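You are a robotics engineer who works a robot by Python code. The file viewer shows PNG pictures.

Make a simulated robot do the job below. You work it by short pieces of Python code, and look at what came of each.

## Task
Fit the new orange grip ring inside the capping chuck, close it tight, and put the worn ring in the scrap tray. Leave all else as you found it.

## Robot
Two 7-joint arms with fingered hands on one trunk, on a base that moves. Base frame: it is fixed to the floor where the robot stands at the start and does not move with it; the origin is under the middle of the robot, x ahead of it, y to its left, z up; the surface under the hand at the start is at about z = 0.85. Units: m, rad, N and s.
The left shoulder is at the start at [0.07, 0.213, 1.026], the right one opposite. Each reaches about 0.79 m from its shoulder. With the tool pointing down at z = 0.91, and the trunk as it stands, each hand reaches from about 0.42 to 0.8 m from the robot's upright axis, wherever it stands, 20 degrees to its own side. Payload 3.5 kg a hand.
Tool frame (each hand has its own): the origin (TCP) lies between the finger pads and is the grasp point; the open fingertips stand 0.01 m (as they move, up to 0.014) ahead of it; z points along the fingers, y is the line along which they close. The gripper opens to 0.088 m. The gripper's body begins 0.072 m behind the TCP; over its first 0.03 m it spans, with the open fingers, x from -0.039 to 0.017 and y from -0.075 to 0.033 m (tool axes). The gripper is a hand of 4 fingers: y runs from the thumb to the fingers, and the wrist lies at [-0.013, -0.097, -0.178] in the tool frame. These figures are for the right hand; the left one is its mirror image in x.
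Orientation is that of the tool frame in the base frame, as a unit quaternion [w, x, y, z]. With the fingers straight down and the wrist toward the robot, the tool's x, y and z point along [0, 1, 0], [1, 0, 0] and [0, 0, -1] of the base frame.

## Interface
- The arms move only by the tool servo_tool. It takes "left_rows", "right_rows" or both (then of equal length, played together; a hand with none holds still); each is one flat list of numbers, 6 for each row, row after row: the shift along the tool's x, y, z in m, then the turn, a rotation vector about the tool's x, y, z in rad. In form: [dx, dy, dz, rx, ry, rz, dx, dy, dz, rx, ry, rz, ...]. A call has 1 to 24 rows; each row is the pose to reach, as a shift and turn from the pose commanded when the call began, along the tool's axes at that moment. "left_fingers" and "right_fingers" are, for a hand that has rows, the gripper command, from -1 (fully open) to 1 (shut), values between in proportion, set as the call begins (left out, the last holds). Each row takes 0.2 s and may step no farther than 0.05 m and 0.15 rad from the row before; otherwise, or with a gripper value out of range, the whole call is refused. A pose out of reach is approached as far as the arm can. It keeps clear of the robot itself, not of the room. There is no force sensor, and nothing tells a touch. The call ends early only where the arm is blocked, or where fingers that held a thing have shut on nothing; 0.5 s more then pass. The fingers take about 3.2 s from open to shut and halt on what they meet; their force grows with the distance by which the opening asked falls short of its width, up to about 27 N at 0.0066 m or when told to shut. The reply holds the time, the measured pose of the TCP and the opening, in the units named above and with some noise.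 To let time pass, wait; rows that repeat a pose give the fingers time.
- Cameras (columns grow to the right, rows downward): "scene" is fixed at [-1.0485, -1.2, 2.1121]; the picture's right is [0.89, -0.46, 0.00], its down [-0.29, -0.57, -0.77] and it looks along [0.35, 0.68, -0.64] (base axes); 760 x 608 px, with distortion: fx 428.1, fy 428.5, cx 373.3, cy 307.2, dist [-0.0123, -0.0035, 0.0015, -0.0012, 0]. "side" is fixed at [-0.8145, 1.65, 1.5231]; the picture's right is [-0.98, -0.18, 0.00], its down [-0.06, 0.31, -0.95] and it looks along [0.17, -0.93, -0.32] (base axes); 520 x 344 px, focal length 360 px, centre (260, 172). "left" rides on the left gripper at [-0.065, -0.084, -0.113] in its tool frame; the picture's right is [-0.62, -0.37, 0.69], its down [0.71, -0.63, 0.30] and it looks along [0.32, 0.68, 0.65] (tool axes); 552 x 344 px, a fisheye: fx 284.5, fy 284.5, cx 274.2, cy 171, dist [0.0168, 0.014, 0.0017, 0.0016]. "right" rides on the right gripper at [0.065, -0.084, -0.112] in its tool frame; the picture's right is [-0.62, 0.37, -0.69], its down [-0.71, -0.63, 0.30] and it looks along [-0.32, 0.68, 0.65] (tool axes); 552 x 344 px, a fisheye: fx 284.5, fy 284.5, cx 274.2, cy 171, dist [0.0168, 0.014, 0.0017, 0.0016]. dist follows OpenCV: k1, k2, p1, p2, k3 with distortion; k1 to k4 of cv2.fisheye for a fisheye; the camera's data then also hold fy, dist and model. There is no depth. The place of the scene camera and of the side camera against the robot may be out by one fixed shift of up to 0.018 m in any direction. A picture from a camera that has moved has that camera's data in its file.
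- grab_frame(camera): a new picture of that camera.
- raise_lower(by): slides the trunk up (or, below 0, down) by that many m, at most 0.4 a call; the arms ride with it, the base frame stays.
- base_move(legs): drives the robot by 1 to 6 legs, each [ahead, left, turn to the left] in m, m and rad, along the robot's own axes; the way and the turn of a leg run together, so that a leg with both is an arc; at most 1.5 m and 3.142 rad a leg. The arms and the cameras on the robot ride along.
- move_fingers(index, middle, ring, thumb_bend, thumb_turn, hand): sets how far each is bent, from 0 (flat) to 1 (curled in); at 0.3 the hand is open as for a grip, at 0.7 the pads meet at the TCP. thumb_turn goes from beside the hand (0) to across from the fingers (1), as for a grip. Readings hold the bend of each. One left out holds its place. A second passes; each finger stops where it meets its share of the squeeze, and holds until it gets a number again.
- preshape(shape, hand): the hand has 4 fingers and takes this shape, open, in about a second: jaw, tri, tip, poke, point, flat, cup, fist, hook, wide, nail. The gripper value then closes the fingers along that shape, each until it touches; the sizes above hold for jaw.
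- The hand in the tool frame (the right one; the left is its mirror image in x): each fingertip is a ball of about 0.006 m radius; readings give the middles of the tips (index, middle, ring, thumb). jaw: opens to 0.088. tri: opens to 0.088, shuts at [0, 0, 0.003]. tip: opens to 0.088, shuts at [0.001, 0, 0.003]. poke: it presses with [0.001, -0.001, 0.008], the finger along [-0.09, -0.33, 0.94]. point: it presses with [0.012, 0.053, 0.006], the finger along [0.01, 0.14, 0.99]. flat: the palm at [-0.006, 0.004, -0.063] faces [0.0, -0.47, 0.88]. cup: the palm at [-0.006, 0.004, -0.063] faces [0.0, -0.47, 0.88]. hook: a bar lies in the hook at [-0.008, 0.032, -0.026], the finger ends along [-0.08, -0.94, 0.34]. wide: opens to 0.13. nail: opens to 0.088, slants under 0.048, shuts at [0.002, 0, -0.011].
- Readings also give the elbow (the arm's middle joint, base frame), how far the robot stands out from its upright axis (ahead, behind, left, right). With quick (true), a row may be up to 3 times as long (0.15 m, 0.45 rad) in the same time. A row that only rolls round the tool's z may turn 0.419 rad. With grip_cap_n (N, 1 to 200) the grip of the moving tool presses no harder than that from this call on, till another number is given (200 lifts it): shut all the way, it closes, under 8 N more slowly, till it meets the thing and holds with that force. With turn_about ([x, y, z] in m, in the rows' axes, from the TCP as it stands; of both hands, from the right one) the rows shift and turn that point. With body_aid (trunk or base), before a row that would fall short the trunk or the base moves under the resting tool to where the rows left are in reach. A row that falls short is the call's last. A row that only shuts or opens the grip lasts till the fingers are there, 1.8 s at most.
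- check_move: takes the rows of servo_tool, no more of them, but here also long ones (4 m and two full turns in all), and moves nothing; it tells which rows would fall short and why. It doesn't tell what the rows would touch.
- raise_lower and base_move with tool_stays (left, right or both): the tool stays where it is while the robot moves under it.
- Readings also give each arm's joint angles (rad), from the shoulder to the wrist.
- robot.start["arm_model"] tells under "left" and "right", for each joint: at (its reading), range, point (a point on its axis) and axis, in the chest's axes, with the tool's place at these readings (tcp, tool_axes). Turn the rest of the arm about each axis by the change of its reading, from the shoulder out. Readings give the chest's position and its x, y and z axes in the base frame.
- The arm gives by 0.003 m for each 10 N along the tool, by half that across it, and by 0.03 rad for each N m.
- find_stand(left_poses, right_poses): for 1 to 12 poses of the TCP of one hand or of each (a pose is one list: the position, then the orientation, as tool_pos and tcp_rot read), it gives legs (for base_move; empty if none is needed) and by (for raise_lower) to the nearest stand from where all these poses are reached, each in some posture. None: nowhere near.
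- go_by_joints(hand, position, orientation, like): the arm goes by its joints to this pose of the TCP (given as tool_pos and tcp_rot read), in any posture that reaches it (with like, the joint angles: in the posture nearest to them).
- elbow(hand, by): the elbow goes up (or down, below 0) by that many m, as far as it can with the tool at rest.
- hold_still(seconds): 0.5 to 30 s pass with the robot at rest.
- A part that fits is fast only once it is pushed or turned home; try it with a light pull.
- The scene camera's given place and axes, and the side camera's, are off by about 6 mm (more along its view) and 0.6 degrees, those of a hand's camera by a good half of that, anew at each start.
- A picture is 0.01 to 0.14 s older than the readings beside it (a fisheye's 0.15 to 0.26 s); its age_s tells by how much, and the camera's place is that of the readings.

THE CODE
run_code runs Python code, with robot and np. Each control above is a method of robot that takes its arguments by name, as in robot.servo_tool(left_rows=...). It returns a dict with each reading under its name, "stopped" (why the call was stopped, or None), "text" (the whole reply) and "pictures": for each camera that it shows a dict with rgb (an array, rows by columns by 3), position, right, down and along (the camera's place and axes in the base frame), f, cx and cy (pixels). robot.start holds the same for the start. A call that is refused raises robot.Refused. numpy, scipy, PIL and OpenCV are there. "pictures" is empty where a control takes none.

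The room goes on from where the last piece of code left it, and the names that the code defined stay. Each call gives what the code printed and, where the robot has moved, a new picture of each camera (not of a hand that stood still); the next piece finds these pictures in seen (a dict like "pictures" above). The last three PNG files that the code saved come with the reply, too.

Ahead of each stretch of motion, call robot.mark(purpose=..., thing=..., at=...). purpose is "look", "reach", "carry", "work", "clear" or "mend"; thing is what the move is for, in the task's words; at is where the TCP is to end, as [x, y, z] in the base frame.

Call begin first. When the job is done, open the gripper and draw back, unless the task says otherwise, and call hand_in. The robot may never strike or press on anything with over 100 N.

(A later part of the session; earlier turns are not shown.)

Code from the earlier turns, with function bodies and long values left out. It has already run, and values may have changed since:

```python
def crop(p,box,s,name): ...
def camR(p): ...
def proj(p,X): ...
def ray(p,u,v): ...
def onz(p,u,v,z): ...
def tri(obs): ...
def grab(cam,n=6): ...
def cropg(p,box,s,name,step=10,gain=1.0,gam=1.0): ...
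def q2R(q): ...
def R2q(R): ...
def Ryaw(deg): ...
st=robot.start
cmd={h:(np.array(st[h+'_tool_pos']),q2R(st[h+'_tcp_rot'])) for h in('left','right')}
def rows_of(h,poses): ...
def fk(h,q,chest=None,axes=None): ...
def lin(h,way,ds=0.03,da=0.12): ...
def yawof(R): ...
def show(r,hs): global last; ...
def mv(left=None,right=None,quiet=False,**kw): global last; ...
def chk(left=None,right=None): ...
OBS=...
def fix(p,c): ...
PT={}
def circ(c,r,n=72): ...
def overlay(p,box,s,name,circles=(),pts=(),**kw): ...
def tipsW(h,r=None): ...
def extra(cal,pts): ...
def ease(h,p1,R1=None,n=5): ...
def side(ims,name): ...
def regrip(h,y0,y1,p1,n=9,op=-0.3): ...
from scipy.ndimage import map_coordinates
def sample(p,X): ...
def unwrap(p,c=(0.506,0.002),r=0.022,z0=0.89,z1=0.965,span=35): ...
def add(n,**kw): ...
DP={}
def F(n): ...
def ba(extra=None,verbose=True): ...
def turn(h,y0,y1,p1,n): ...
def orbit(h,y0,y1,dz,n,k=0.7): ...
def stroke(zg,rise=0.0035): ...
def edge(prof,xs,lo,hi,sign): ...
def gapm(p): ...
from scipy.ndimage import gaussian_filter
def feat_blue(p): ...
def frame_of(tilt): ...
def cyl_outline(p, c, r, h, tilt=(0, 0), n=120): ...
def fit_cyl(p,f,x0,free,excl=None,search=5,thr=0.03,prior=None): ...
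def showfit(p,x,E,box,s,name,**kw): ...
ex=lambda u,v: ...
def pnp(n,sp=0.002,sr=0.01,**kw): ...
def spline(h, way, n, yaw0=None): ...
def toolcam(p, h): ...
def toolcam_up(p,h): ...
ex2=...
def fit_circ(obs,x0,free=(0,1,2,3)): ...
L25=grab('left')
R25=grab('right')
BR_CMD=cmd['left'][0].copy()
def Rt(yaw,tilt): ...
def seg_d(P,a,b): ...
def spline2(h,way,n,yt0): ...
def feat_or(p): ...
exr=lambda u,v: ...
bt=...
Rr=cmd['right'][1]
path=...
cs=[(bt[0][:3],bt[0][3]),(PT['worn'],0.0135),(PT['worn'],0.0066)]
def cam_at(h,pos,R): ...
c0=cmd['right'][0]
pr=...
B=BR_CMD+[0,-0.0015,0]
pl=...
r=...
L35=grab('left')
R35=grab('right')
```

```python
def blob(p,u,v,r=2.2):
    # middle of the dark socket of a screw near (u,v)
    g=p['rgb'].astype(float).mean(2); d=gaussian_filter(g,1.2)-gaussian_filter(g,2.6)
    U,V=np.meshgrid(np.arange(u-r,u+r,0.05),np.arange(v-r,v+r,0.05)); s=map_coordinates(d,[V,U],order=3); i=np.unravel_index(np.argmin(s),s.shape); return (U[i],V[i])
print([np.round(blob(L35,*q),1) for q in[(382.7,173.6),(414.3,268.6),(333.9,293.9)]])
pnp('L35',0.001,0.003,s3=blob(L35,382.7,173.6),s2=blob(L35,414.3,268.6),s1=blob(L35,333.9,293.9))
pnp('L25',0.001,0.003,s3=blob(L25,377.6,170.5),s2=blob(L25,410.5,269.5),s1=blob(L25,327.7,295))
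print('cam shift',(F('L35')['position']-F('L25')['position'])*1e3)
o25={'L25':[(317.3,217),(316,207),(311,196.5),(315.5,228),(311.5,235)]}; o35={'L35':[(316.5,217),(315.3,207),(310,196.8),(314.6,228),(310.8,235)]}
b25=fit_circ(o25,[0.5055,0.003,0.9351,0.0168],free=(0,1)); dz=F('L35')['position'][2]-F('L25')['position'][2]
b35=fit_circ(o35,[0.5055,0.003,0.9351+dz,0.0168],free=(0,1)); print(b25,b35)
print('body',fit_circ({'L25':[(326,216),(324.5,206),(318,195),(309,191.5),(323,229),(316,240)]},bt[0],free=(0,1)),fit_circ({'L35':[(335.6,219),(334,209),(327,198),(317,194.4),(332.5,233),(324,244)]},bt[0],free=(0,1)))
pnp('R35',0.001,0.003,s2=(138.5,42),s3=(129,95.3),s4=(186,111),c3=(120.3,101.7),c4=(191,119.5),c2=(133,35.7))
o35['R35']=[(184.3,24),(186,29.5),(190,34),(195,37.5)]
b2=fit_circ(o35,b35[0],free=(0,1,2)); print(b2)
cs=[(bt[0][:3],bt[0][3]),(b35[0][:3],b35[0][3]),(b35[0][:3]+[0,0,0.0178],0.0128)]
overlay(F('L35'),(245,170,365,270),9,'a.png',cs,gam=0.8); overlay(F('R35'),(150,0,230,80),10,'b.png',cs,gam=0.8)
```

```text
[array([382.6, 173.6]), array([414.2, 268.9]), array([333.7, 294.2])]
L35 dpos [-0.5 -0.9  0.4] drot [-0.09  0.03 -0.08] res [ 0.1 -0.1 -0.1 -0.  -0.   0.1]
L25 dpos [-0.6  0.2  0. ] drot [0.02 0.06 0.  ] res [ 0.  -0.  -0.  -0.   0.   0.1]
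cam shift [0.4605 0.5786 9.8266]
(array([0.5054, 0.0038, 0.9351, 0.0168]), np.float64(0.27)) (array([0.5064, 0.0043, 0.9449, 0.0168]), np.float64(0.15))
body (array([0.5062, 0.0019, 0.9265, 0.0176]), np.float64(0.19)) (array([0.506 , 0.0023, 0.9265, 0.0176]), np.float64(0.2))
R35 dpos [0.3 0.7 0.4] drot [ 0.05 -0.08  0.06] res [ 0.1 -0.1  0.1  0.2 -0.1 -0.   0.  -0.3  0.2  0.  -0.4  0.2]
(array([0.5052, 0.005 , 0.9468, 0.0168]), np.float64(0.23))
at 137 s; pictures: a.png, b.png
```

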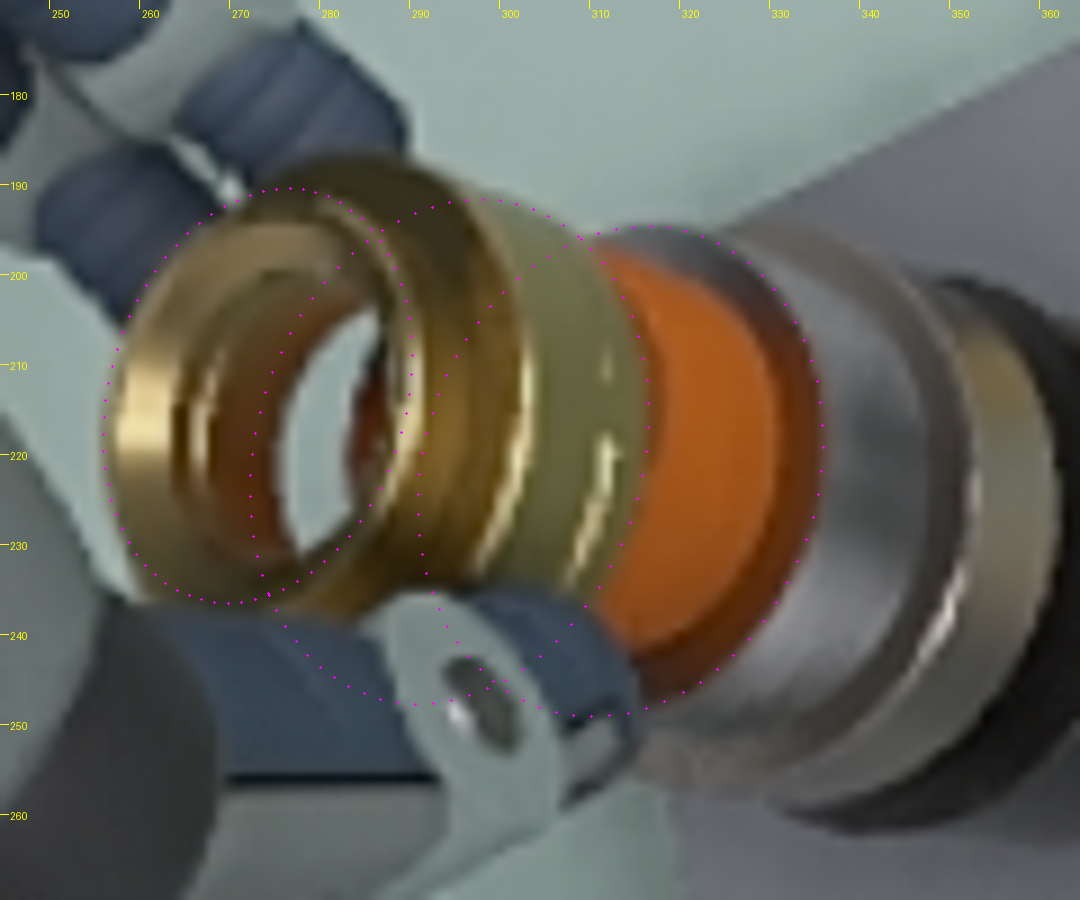

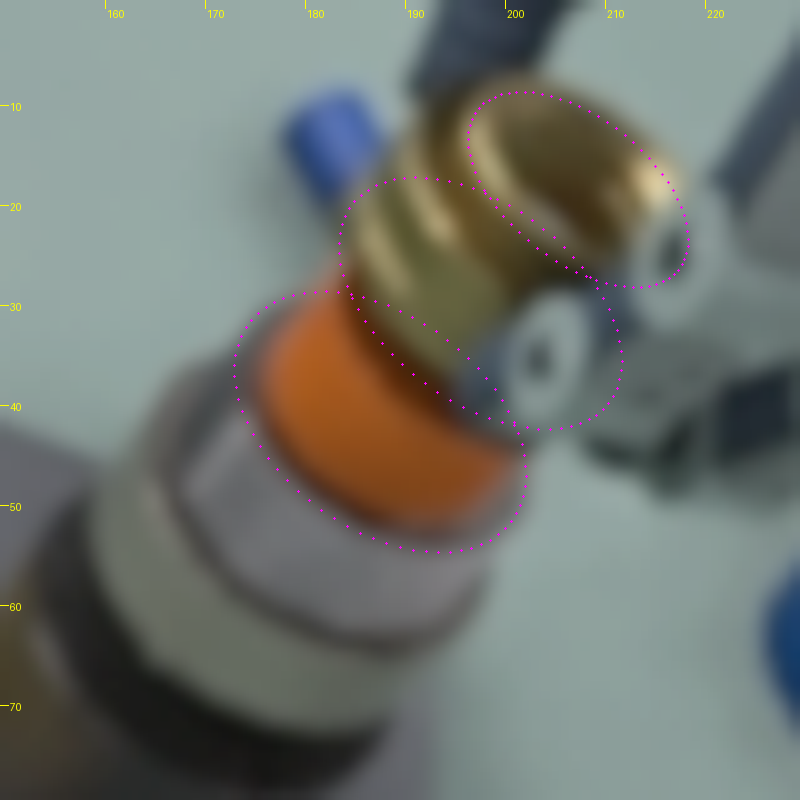

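```python
c0=cmd['left'][0]; Rr=cmd['left'][1]
path=[(c0+[-0.0002*min(1,i/2),-0.0017*min(1,i/2),-dz],Rr) for i,dz in enumerate([0.0015,0.0035,0.006,0.0085,0.0105,0.0112],1)]
r=mv(left=path)
L36=grab('left'); R36=grab('right'); r36=r
def autopnp(n,keys,sp=0.001,sr=0.003):
    DP.pop(n,None); p=F(n); pnp(n,sp,sr,**{k:blob(p,*proj(p,PT[k])[0],r=2.8) for k in keys})
autopnp('L36',['s1','s2','s3']); print('cam shift',(F('L36')['position']-F('L25')['position'])*1e3)
side([cropg(p,(235,160,385,280),5,None,gam=0.7) for p in (L25,L36)],'c.png')
cs=[(bt[0][:3],bt[0][3]),([0.5058,0.0024,0.9351],0.0168),([0.5058,0.0024,0.953],0.0128)]
DP['R36']=DP['R35']
overlay(F('L36'),(245,170,365,270),9,'a.png',cs,gam=0.8); overlay(F('R36'),(150,0,230,80),10,'b.png',cs,gam=0.8)
```

```text
t 138.7 stopped None chest [0.0032, 0.0005, 1.0256]
left pos [0.5045, 0.0018, 0.9452] err mm [-2.4 -0.   3.2] yaw -60.0 roterr deg [-0.16 -0.28  0.02] open 0.0279 
  bend [0.58, 0.57, 1.0, 0.57, 1.0] tips [[-0.0079, 0.0188, 0.0032], [0.0088, 0.0212, 0.0024], [0.0206, -0.0031, -0.0545], [0.0013, -0.0219, 0.0031]] 
  q [2.365, 0.372, 0.946, 1.726, 0.473, -0.408, -0.986] elbow [0.2822, 0.297, 1.2134]
L36 dpos [-1.1  0.3  1.3] drot [-0.02  0.06  0.02] res [-0.   0.2  0.   0.1  0.  -0.3]
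cam shift [-0.1014 -0.2507  1.3617]
at 139 s; pictures: scene, left, side, c.png, a.png, b.png
```

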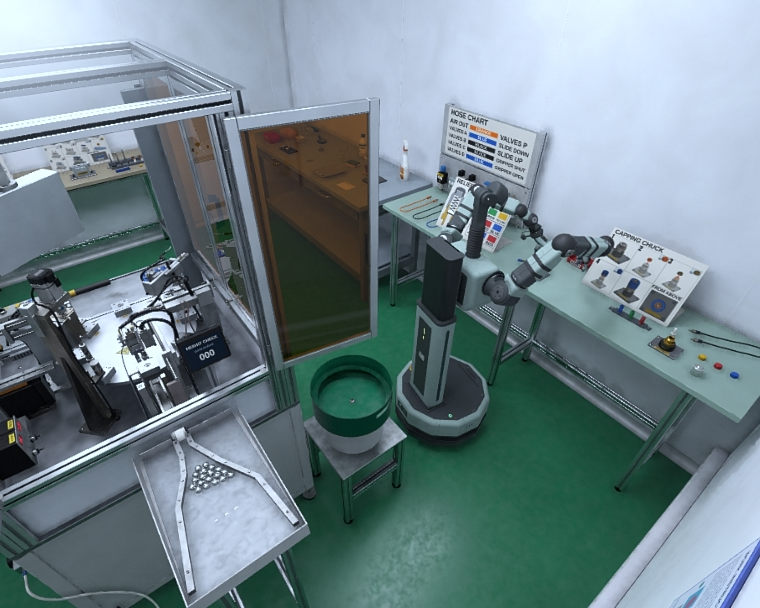

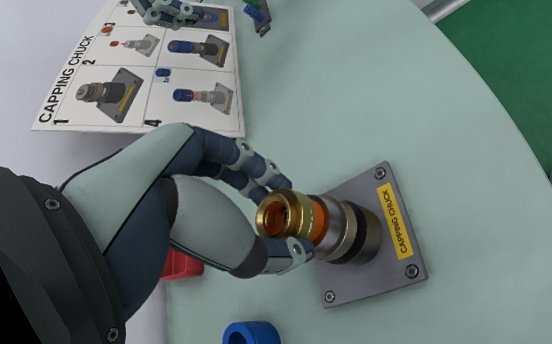

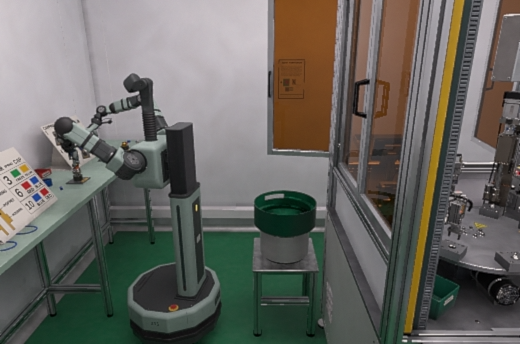

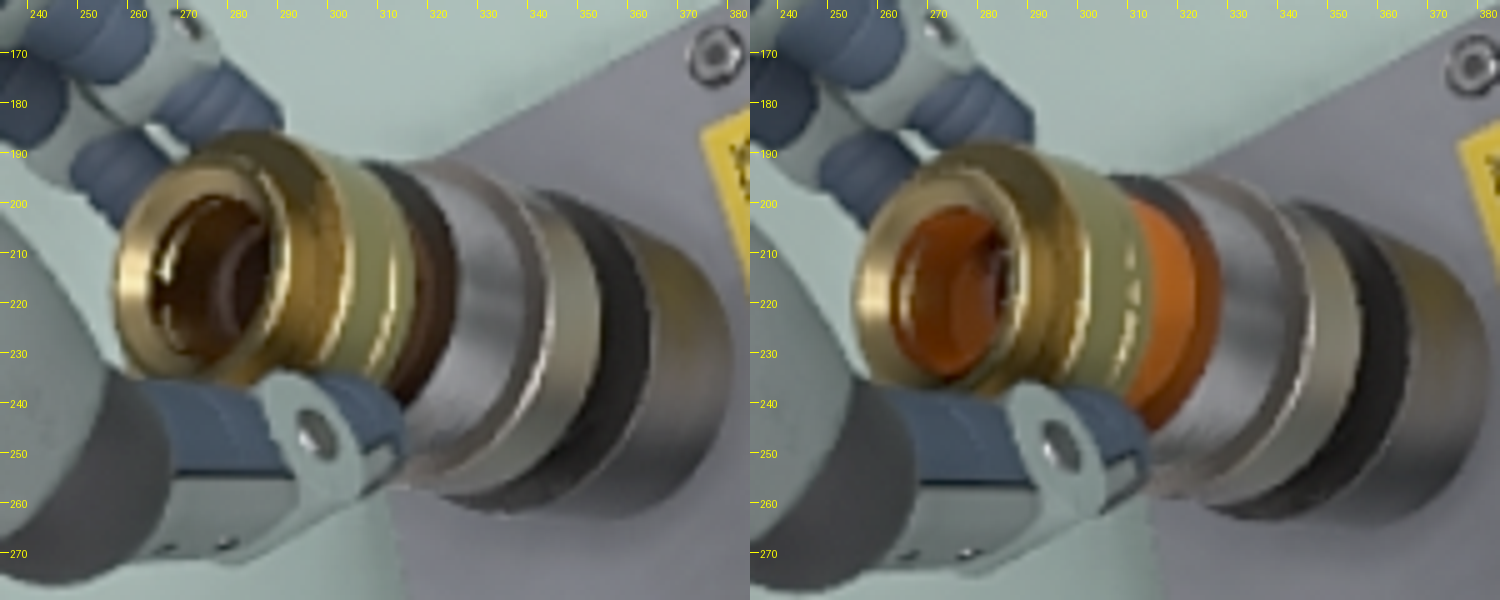

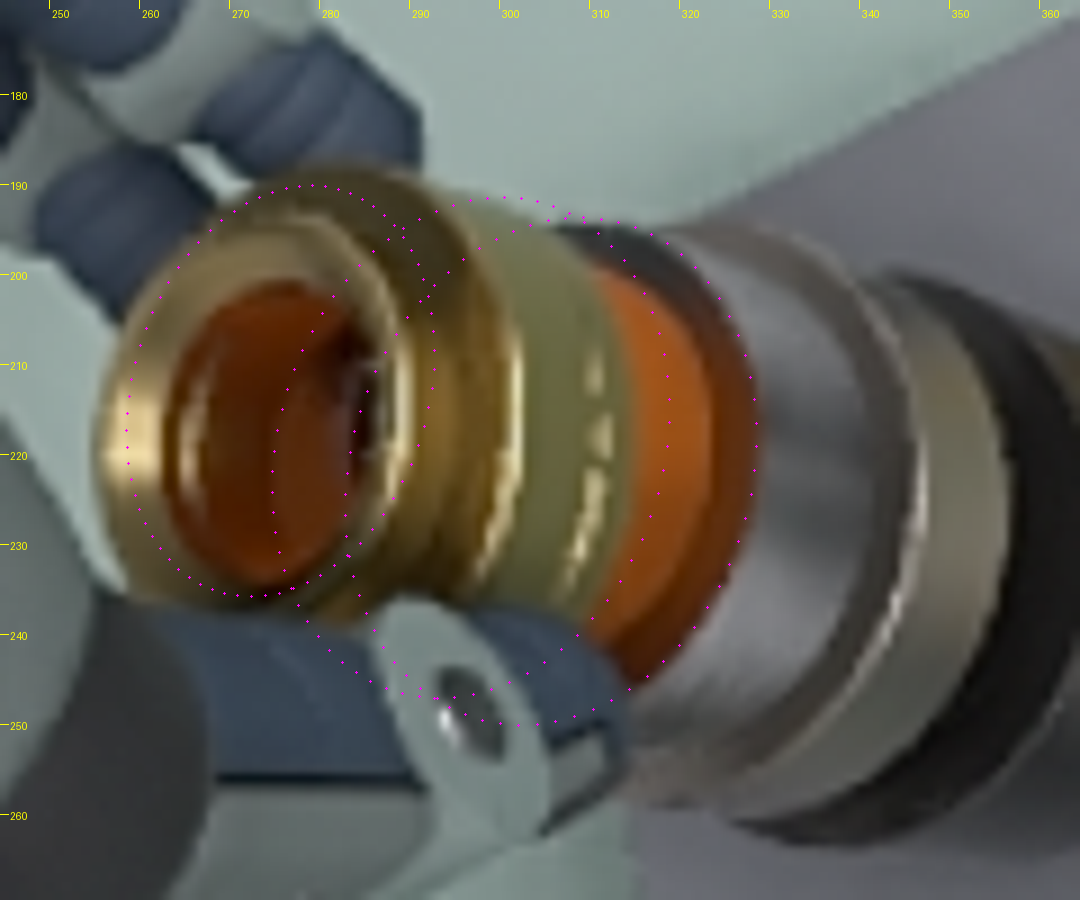

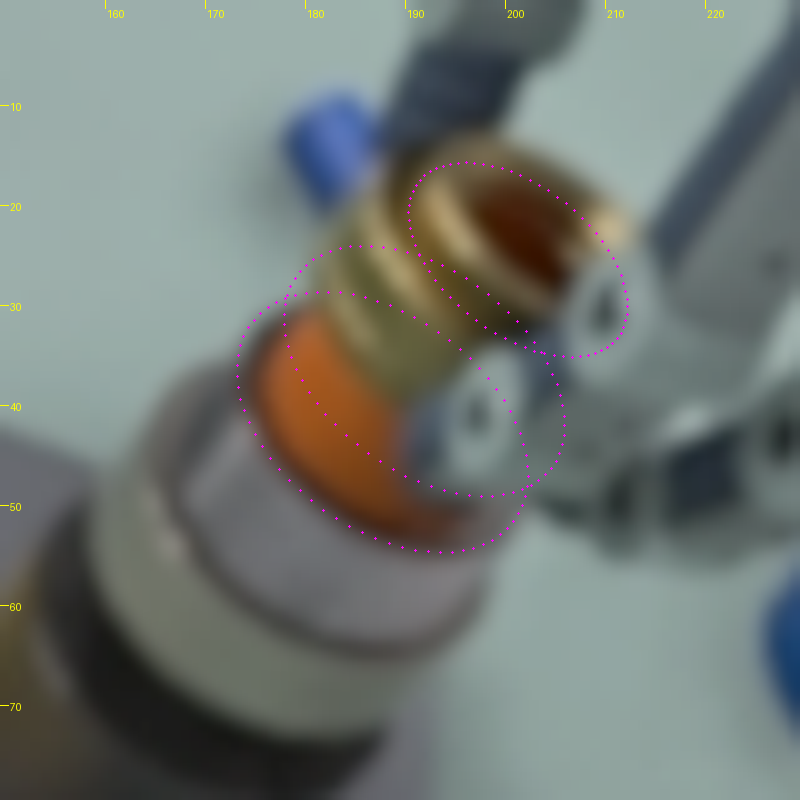

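```python
o36={'L36':[(314.8,217),(313.5,207),(309,198),(313.3,228),(310.3,236),(300,192.5)],'R36':[(179.3,29),(180.8,34),(184,38),(188.5,40.7)]}
b36=fit_circ(o36,[0.5058,0.0024,0.938,0.0168],free=(0,1,2)); print('bottom',b36)
t36=fit_circ({'L36':[(255,220),(258,207),(266,196.5),(276,193),(286,198.5),(290.3,212),(288,226),(257.5,233)],'R36':[(191.3,19),(197,13),(204,15),(211,21),(194,25),(202,30.5)]},[0.5058,0.0024,0.956,0.0128]); print('top',t36)
DP['R25']=DP['R24']; pnp('R25',0.001,0.003,s2=blob(R25,100,63.5),s3=blob(R25,106.3,129),s4=blob(R25,167,127))
t25=fit_circ({'L25':[(257,219),(260,205),(268,194.5),(278,190.8),(288,196),(292.8,211),(290,225),(259.5,232)],'R25':[(153.3,39),(158,33),(165,31),(174,34),(180.3,44),(176,52),(166,53),(157,47)]},[0.5058,0.0024,0.953,0.0128]); print('top before',t25)
rb=fit_circ({'L36':[(323.5,218),(322,209),(317,202),(321,229),(315,237)],'L35':[(330.8,219),(329,209),(322,200),(328.5,231),(321,239)],'R36':[(175.5,38),(177,43),(182,48.5),(189,51.5)],'R35':[(175.5,38),(177,43),(182,48.5),(189,51.5),(196,51)]},[0.5058,0.0024,0.9265,0.0138],free=(0,1,3)); print('ring bottom',rb)
cs=[(c[0][:3],c[0][3]) for c in(b36,t36,rb)]+[(rb[0][:3]+[0,0,0.0125],rb[0][3])]
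overlay(F('L36'),(245,170,365,270),9,'a.png',cs,gam=0.8); overlay(F('R36'),(150,0,230,80),10,'b.png',cs,gam=0.8)
side([overlay(F('L25'),(245,175,335,260),7,None,[(t25[0][:3],t25[0][3])],gam=0.8),overlay(F('R25'),(130,15,200,85),8,None,[(t25[0][:3],t25[0][3])],gam=0.8)],'c.png')
```

```text
bottom (array([0.5058, 0.004 , 0.9387, 0.0168]), np.float64(0.51))
top (array([0.5063, 0.0049, 0.9549, 0.0133]), np.float64(0.37))
R25 dpos [ 0.   1.2 -1.3] drot [-0.16 -0.46  0.56] res [ 0.3  1.5 -0.9  0.8  0.7 -2.3]
top before (array([0.5055, 0.0046, 0.9521, 0.0134]), np.float64(0.59))
ring bottom (array([0.5054, 0.0017, 0.9265, 0.0139]), np.float64(0.36))
at 139 s; pictures: a.png, b.png, c.png
```

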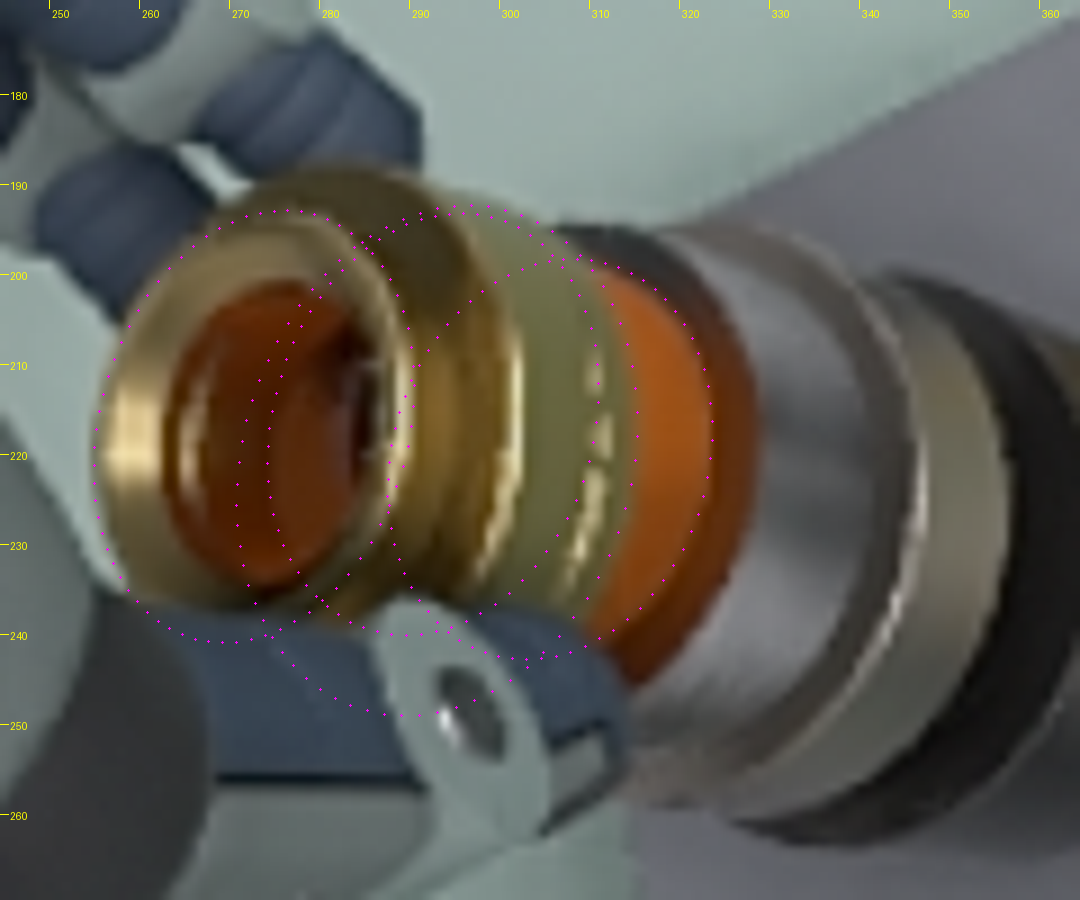

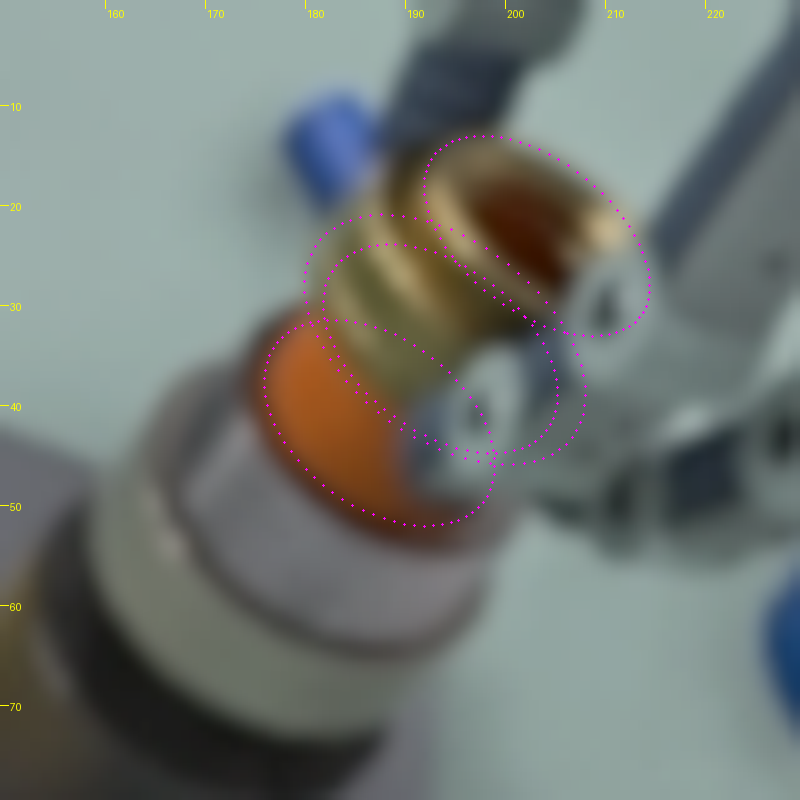

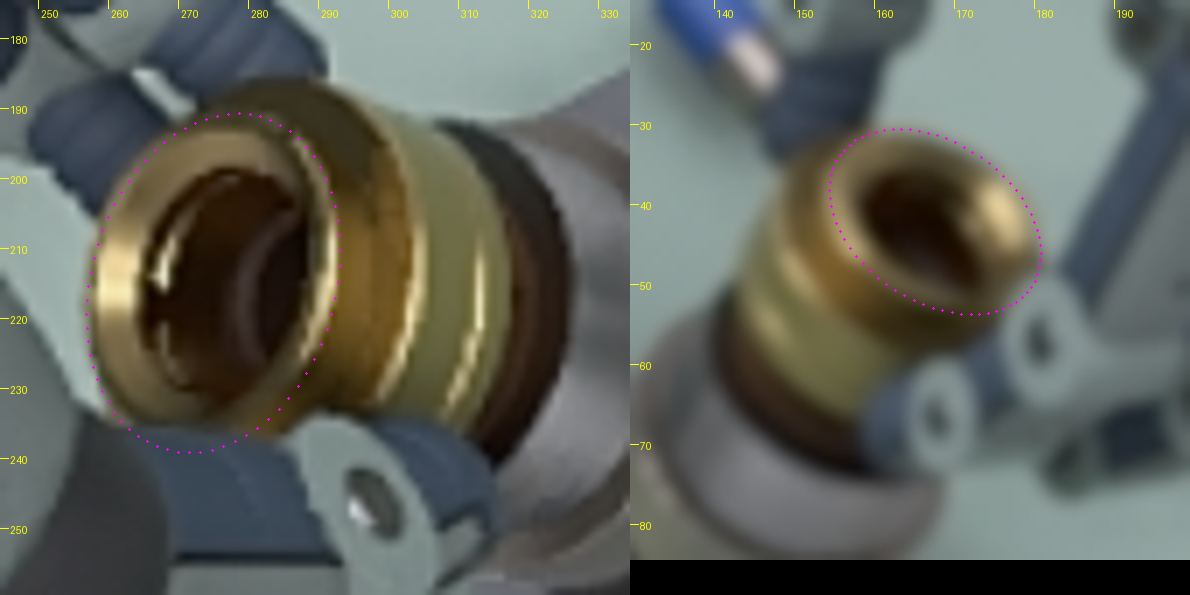

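```python
robot.mark(purpose='mend',thing='brass piece of the capping chuck',at=[0.5048,0.0003,0.943])
c0=cmd['left'][0]; Rr=cmd['left'][1]
path=[(c0+d,Rr) for d in np.array([[0,-0.0003,0.003],[-0.0001,-0.0014,0.0042],[-0.0002,-0.002,0.0035],[-0.0002,-0.002,0.0018],[-0.0002,-0.002,0.0],[-0.0002,-0.002,-0.0008],[-0.0002,-0.002,-0.001]])]
r=mv(left=path)
L37=grab('left'); R37=grab('right'); r37=r
autopnp('L37',['s1','s2','s3']); print('cam shift',(F('L37')['position']-F('L25')['position'])*1e3)
side([cropg(p,(235,160,385,280),5,None,gam=0.7) for p in (L25,L37)],'c.png')
cs=[(bt[0][:3],bt[0][3]),([0.5058,0.0024,0.9355],0.0168),([0.5058,0.0028,0.952],0.0133)]
DP['R37']=DP['R35']
overlay(F('L37'),(245,170,365,270),9,'a.png',cs,gam=0.8); overlay(F('R37'),(150,0,230,80),10,'b.png',cs,gam=0.8)
```

```text
t 140.2 stopped None chest [0.0031, 0.0006, 1.0256]
left pos [0.5049, -0.0001, 0.9425] err mm [-1.8  0.1  1.5] yaw -60.0 roterr deg [ 0.03 -0.11  0.02] open 0.0293 
  bend [0.58, 0.57, 1.0, 0.56, 1.0] tips [[-0.0075, 0.0194, 0.0034], [0.0088, 0.0212, 0.0024], [0.0206, -0.0031, -0.0545], [0.0001, -0.0218, 0.0022]] 
  q [2.36, 0.363, 0.946, 1.724, 0.471, -0.403, -0.983] elbow [0.2821, 0.2956, 1.2146]
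L37 dpos [-1.   0.3  0.2] drot [0.01 0.1  0.08] res [ 0.   0.2  0.  -0.1 -0.  -0.1]
cam shift [-0.6594 -3.2183 -1.5537]
at 140 s; pictures: scene, side, c.png, a.png, b.png
```

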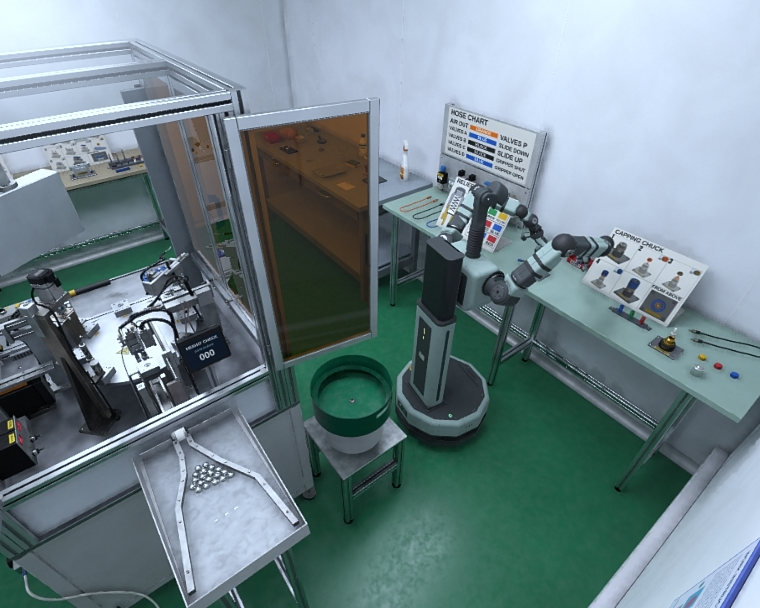

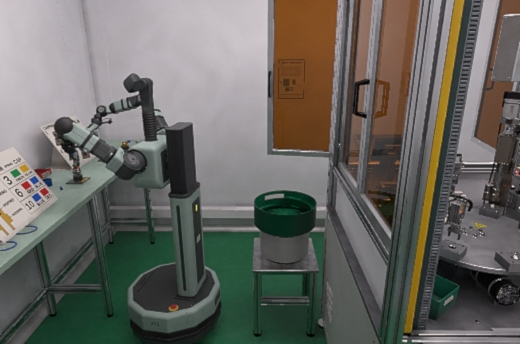

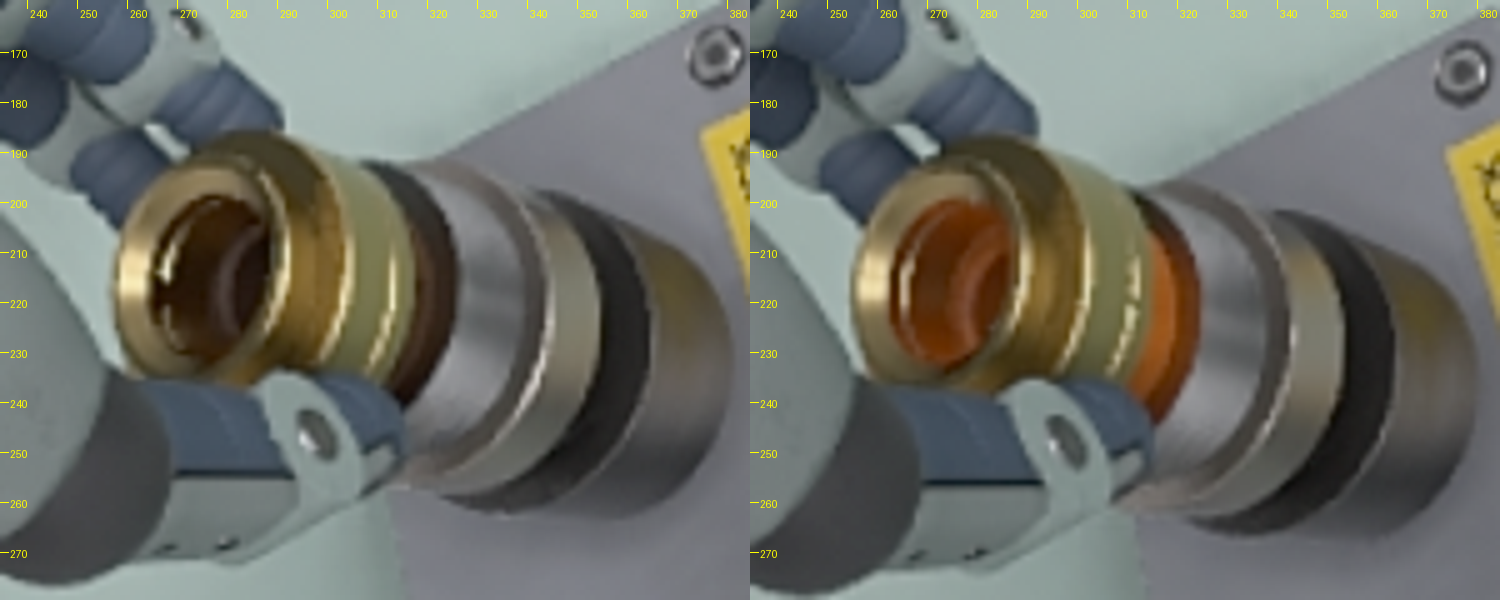

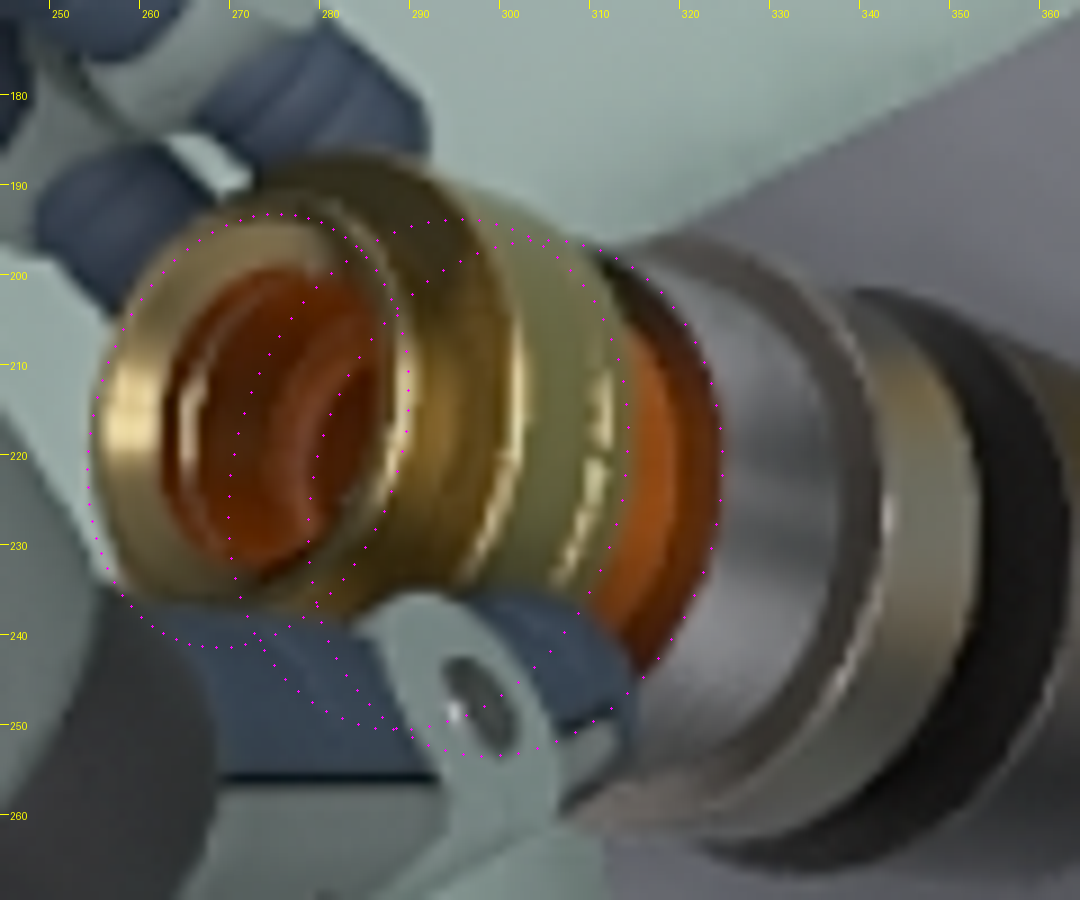

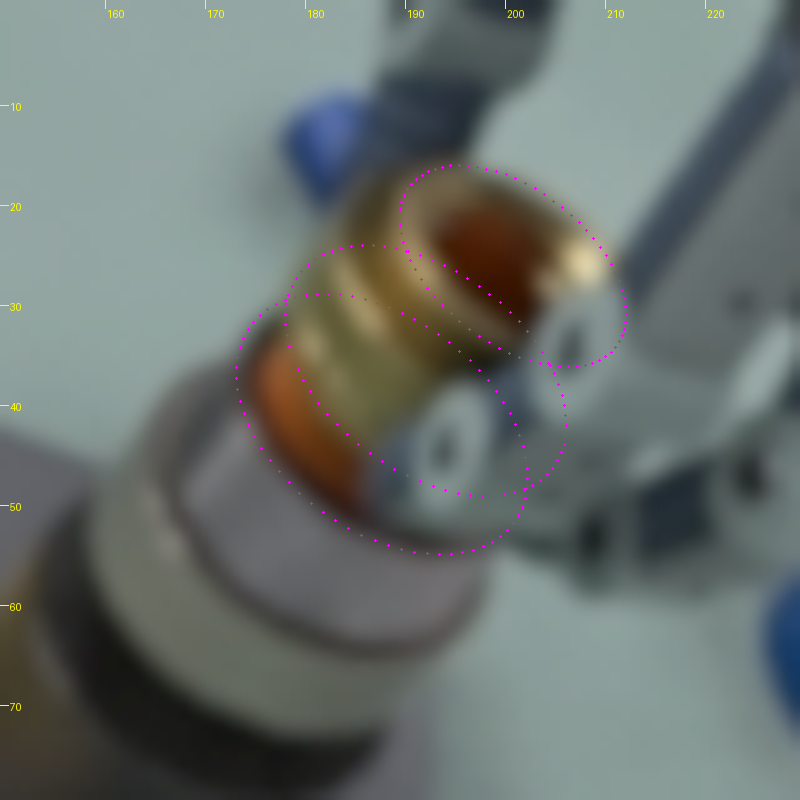

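```python
p=F('R35'); print(fit_cyl(p,feat_blue(p),[0.621,0.095,0.8865,0.0225,0.035,0,0],[0,1])[:2])
p=F('R33'); print(fit_cyl(p,feat_blue(p),[0.621,0.095,0.8865,0.0225,0.035,0,0],[0,1],lambda u,v:u+1.2*v>462)[:2])
p=F('L23'); print(fit_cyl(p,feat_blue(p),[0.621,0.095,0.8865,0.0225,0.035,0,0],[0,1],ex2)[:2])
robot.mark(purpose='clear',thing='brass piece of the capping chuck',at=[0.506,0.001,0.98])
r=mv(left=[cmd['left']],left_fingers=-0.12)
robot.mark(purpose='reach',thing='blue sleeve of the capping chuck',at=[0.621,0.094,0.873])
c0=cmd['left'][0]
path=spline('left',[(0.25,c0+[0,0.001,0.036],-60),(0.5,[0.57,0.055,0.975],-52),(0.75,[0.621,0.093,0.93],-45),(0.93,[0.6225,0.094,0.909],-45),(1,[0.6225,0.094,0.908],-45)],15)
if chk(left=path): r=mv(left=path,left_fingers=-0.42)
L38=grab('left'); R38=grab('right'); r38=r; DP['R38']=DP['R35']
p=F('L38'); xs_,e,E=fit_cyl(p,feat_blue(p),[0.621,0.095,0.8865,0.0225,0.035,0,0],[0,1],lambda u,v:v>245 and u<332); print(xs_,e)
showfit(p,xs_,E,(250,160,390,290),8,'a.png',gam=0.7)
overlay(F('R38'),(150,0,290,90),9,'b.png',cs,tipsW('left'),gam=0.8)
```

```text
(array([0.6203, 0.0977, 0.8865, 0.0225, 0.035 , 0.    , 0.    ]), np.float64(1.05))
(array([0.6199, 0.0943, 0.8865, 0.0225, 0.035 , 0.    , 0.    ]), np.float64(0.72))
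(array([0.621 , 0.0945, 0.8865, 0.0225, 0.035 , 0.    , 0.    ]), np.float64(0.57))
t 141.7 stopped None chest [0.0035, 0.0005, 1.0255]
left pos [0.5053, -0.0009, 0.9414] err mm [-1.4 -0.7  0.4] yaw -60.0 roterr deg [-0.11 -0.03  0.02] open 0.0494 
  bend [0.48, 0.48, 0.96, 0.48, 1.0] tips [[-0.007, 0.0296, 0.0043], [0.0084, 0.0309, 0.0031], [0.0206, -0.0065, -0.047], [-0.0004, -0.0322, 0.002]] 
  q [2.358, 0.363, 0.946, 1.724, 0.471, -0.401, -0.983] elbow [0.2821, 0.2956, 1.2146]
max step 0.0283 0.048
every row is in reach
t 145.0 stopped None chest [0.0038, -0.0, 1.0256]
left pos [0.6203, 0.0946, 0.9094] err mm [-2.2  0.6  1.4] yaw -45.2 roterr deg [ 0.06  0.15 -0.18] open 0.0627 
  bend [0.41, 0.42, 0.95, 0.42, 0.99] tips [[-0.0067, 0.0373, 0.0041], [0.0079, 0.0365, 0.0033], [0.0206, -0.0065, -0.047], [0.0002, -0.0374, 0.0031]] 
  q [2.192, 0.365, 0.796, 1.333, 0.456, -0.483, -1.068] elbow [0.3125, 0.2983, 1.1755]
[0.6196 0.0953 0.8865 0.0225 0.035  0.     0.    ] 0.43
at 145 s; pictures: scene, left, side, a.png, b.png
```

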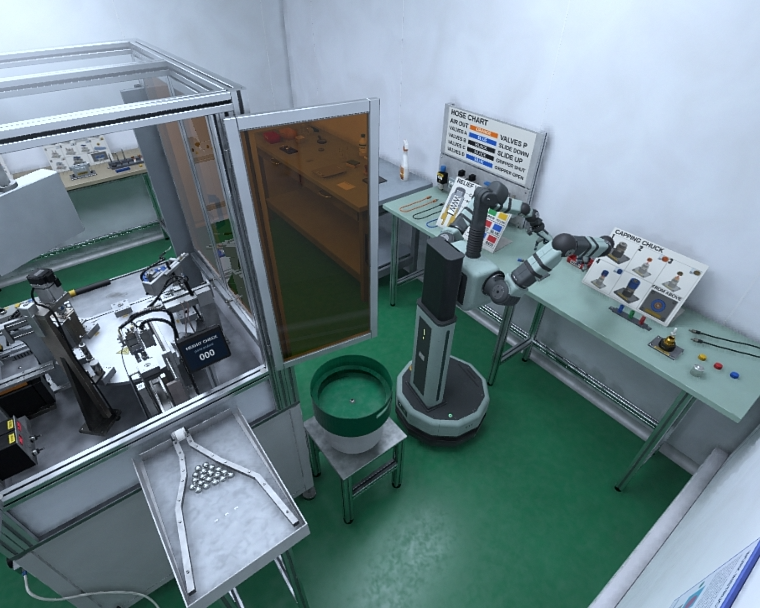

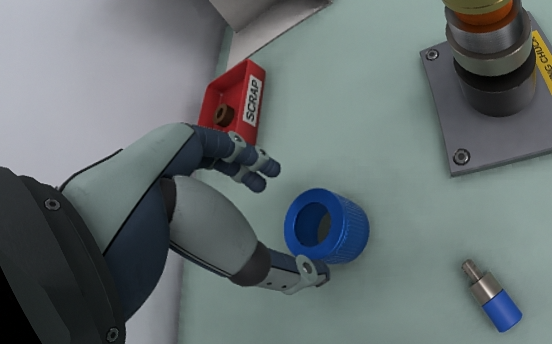

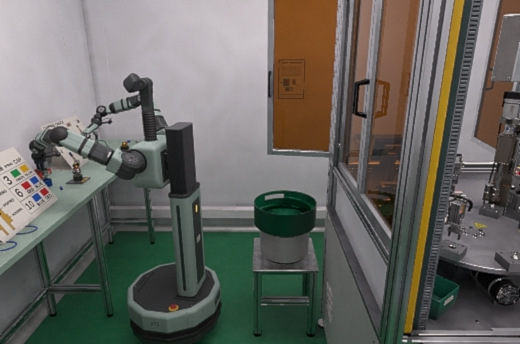

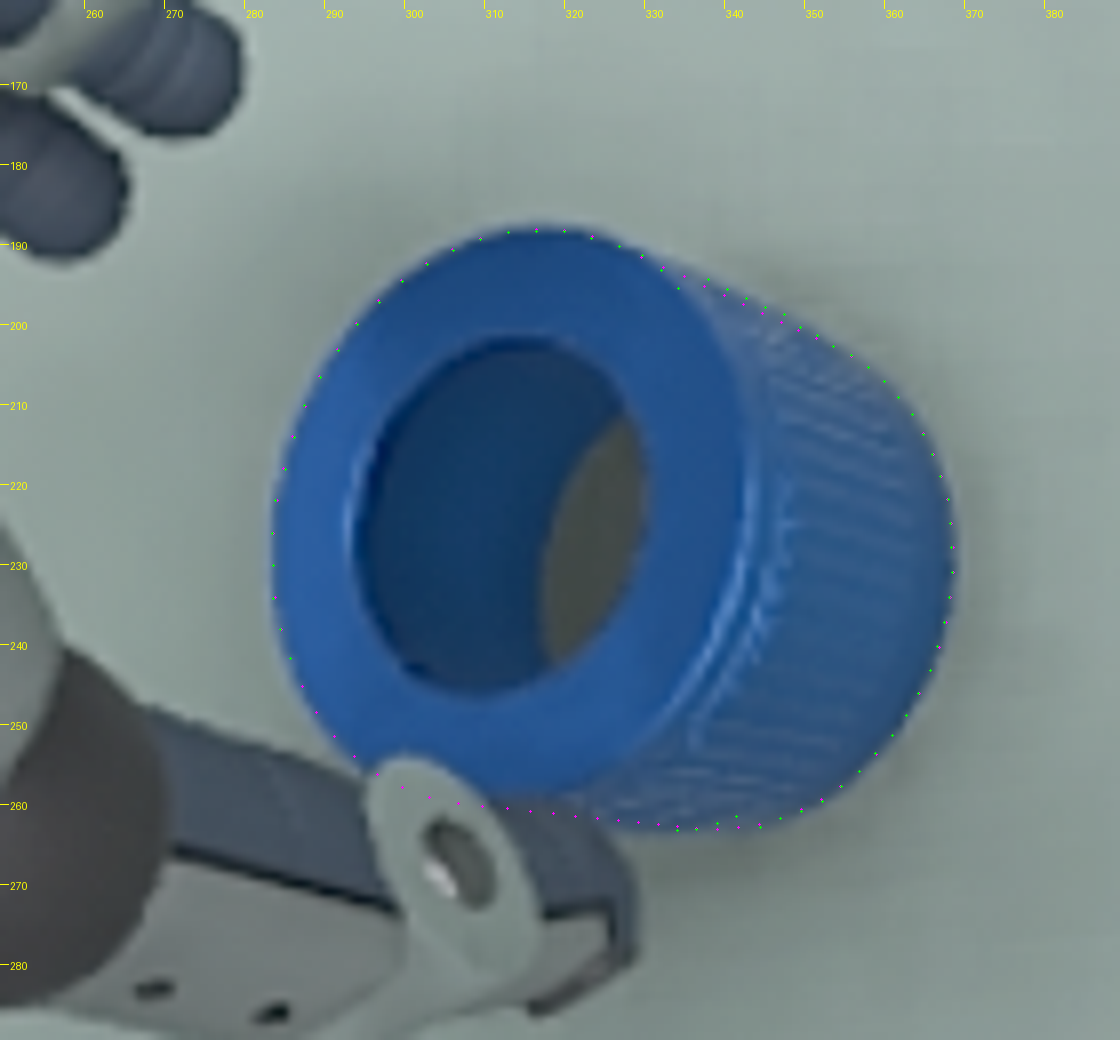

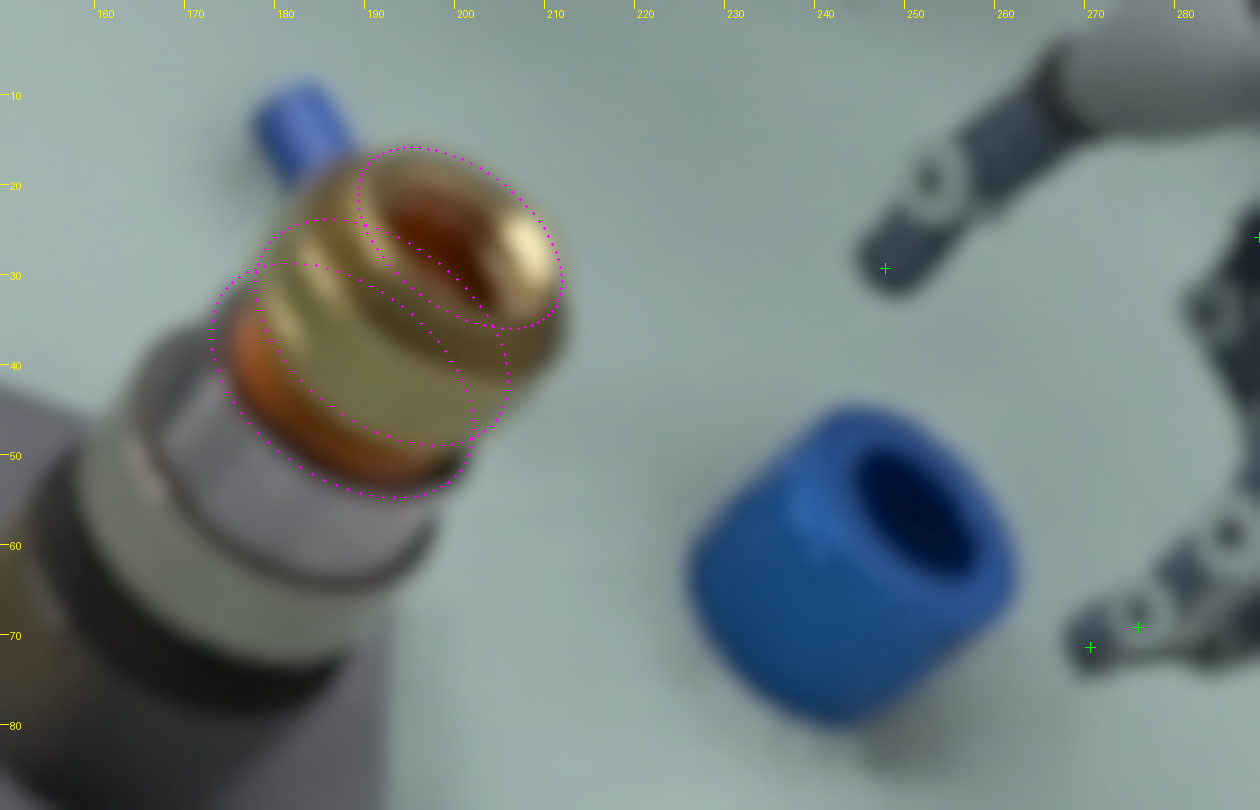

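```python
print(tri([(F('L38'),311.8,224.0),(F('R38'),251.2,56.3)]))
r=mv(left=ease('left',[0.6217,0.0948,0.8720],n=5))
Lx=grab('left',4); p=toolcam_up(Lx,'left'); x,e,E=fit_cyl(p,feat_blue(p),[0,0,0.8865-r['left_tool_pos'][2],0.0225,0.035,0,0],[0,1],ex); print(x,e)
if np.abs(x[:2]).max()<0.0018:
    r=mv(left=[cmd['left']],left_fingers=1,grip_cap_n=8)
L39=grab('left'); r39=r; p=toolcam_up(L39,'left'); x39,e,E=fit_cyl(p,feat_blue(p),x,[0,1],ex); print(x39,e, fit_cyl(p,feat_blue(p),x39,[0,1,5,6],ex)[:2])
showfit(p,x39,E,(215,150,375,295),7,'a.png',gam=0.7)
```

```text
(array([0.6194, 0.0955, 0.8859]), [array([0.03, 0.05]), array([0.01, 0.02])])
t 146.6 stopped None chest [0.0038, -0.0, 1.0256]
left pos [0.6209, 0.0958, 0.8734] err mm [-0.8  1.   1.4] yaw -45.2 roterr deg [ 0.06  0.15 -0.18] open 0.0627 
  bend [0.41, 0.42, 0.95, 0.42, 0.99] tips [[-0.0067, 0.0373, 0.0041], [0.0079, 0.0365, 0.0033], [0.0206, -0.0065, -0.047], [0.0002, -0.0374, 0.0031]] 
  q [2.133, 0.375, 0.778, 1.361, 0.41, -0.412, -1.077] elbow [0.3198, 0.2999, 1.1588]
[0.0013 0.0007 0.0131 0.0225 0.035  0.     0.    ] 0.65
t 148.7 stopped None chest [0.0038, -0.0, 1.0256]
left pos [0.6209, 0.0955, 0.8736] err mm [-0.8  0.7  1.6] yaw -45.2 roterr deg [ 0.06  0.15 -0.18] open 0.0388 
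  bend [0.51, 0.53, 0.99, 0.5, 1.0] tips [[-0.0067, 0.0263, 0.004], [0.0073, 0.0248, 0.0029], [0.0208, -0.0059, -0.0509], [0.0004, -0.0268, 0.002]] 
  q [2.133, 0.375, 0.778, 1.361, 0.41, -0.412, -1.077] elbow [0.3198, 0.2999, 1.1588]
[0.001  0.0007 0.0131 0.0225 0.035  0.     0.    ] 0.67 (array([ 0.0001,  0.0002,  0.0131,  0.0225,  0.035 ,  0.0219, -0.0405]), np.float64(0.71))
at 149 s; pictures: scene, left, side, a.png
```

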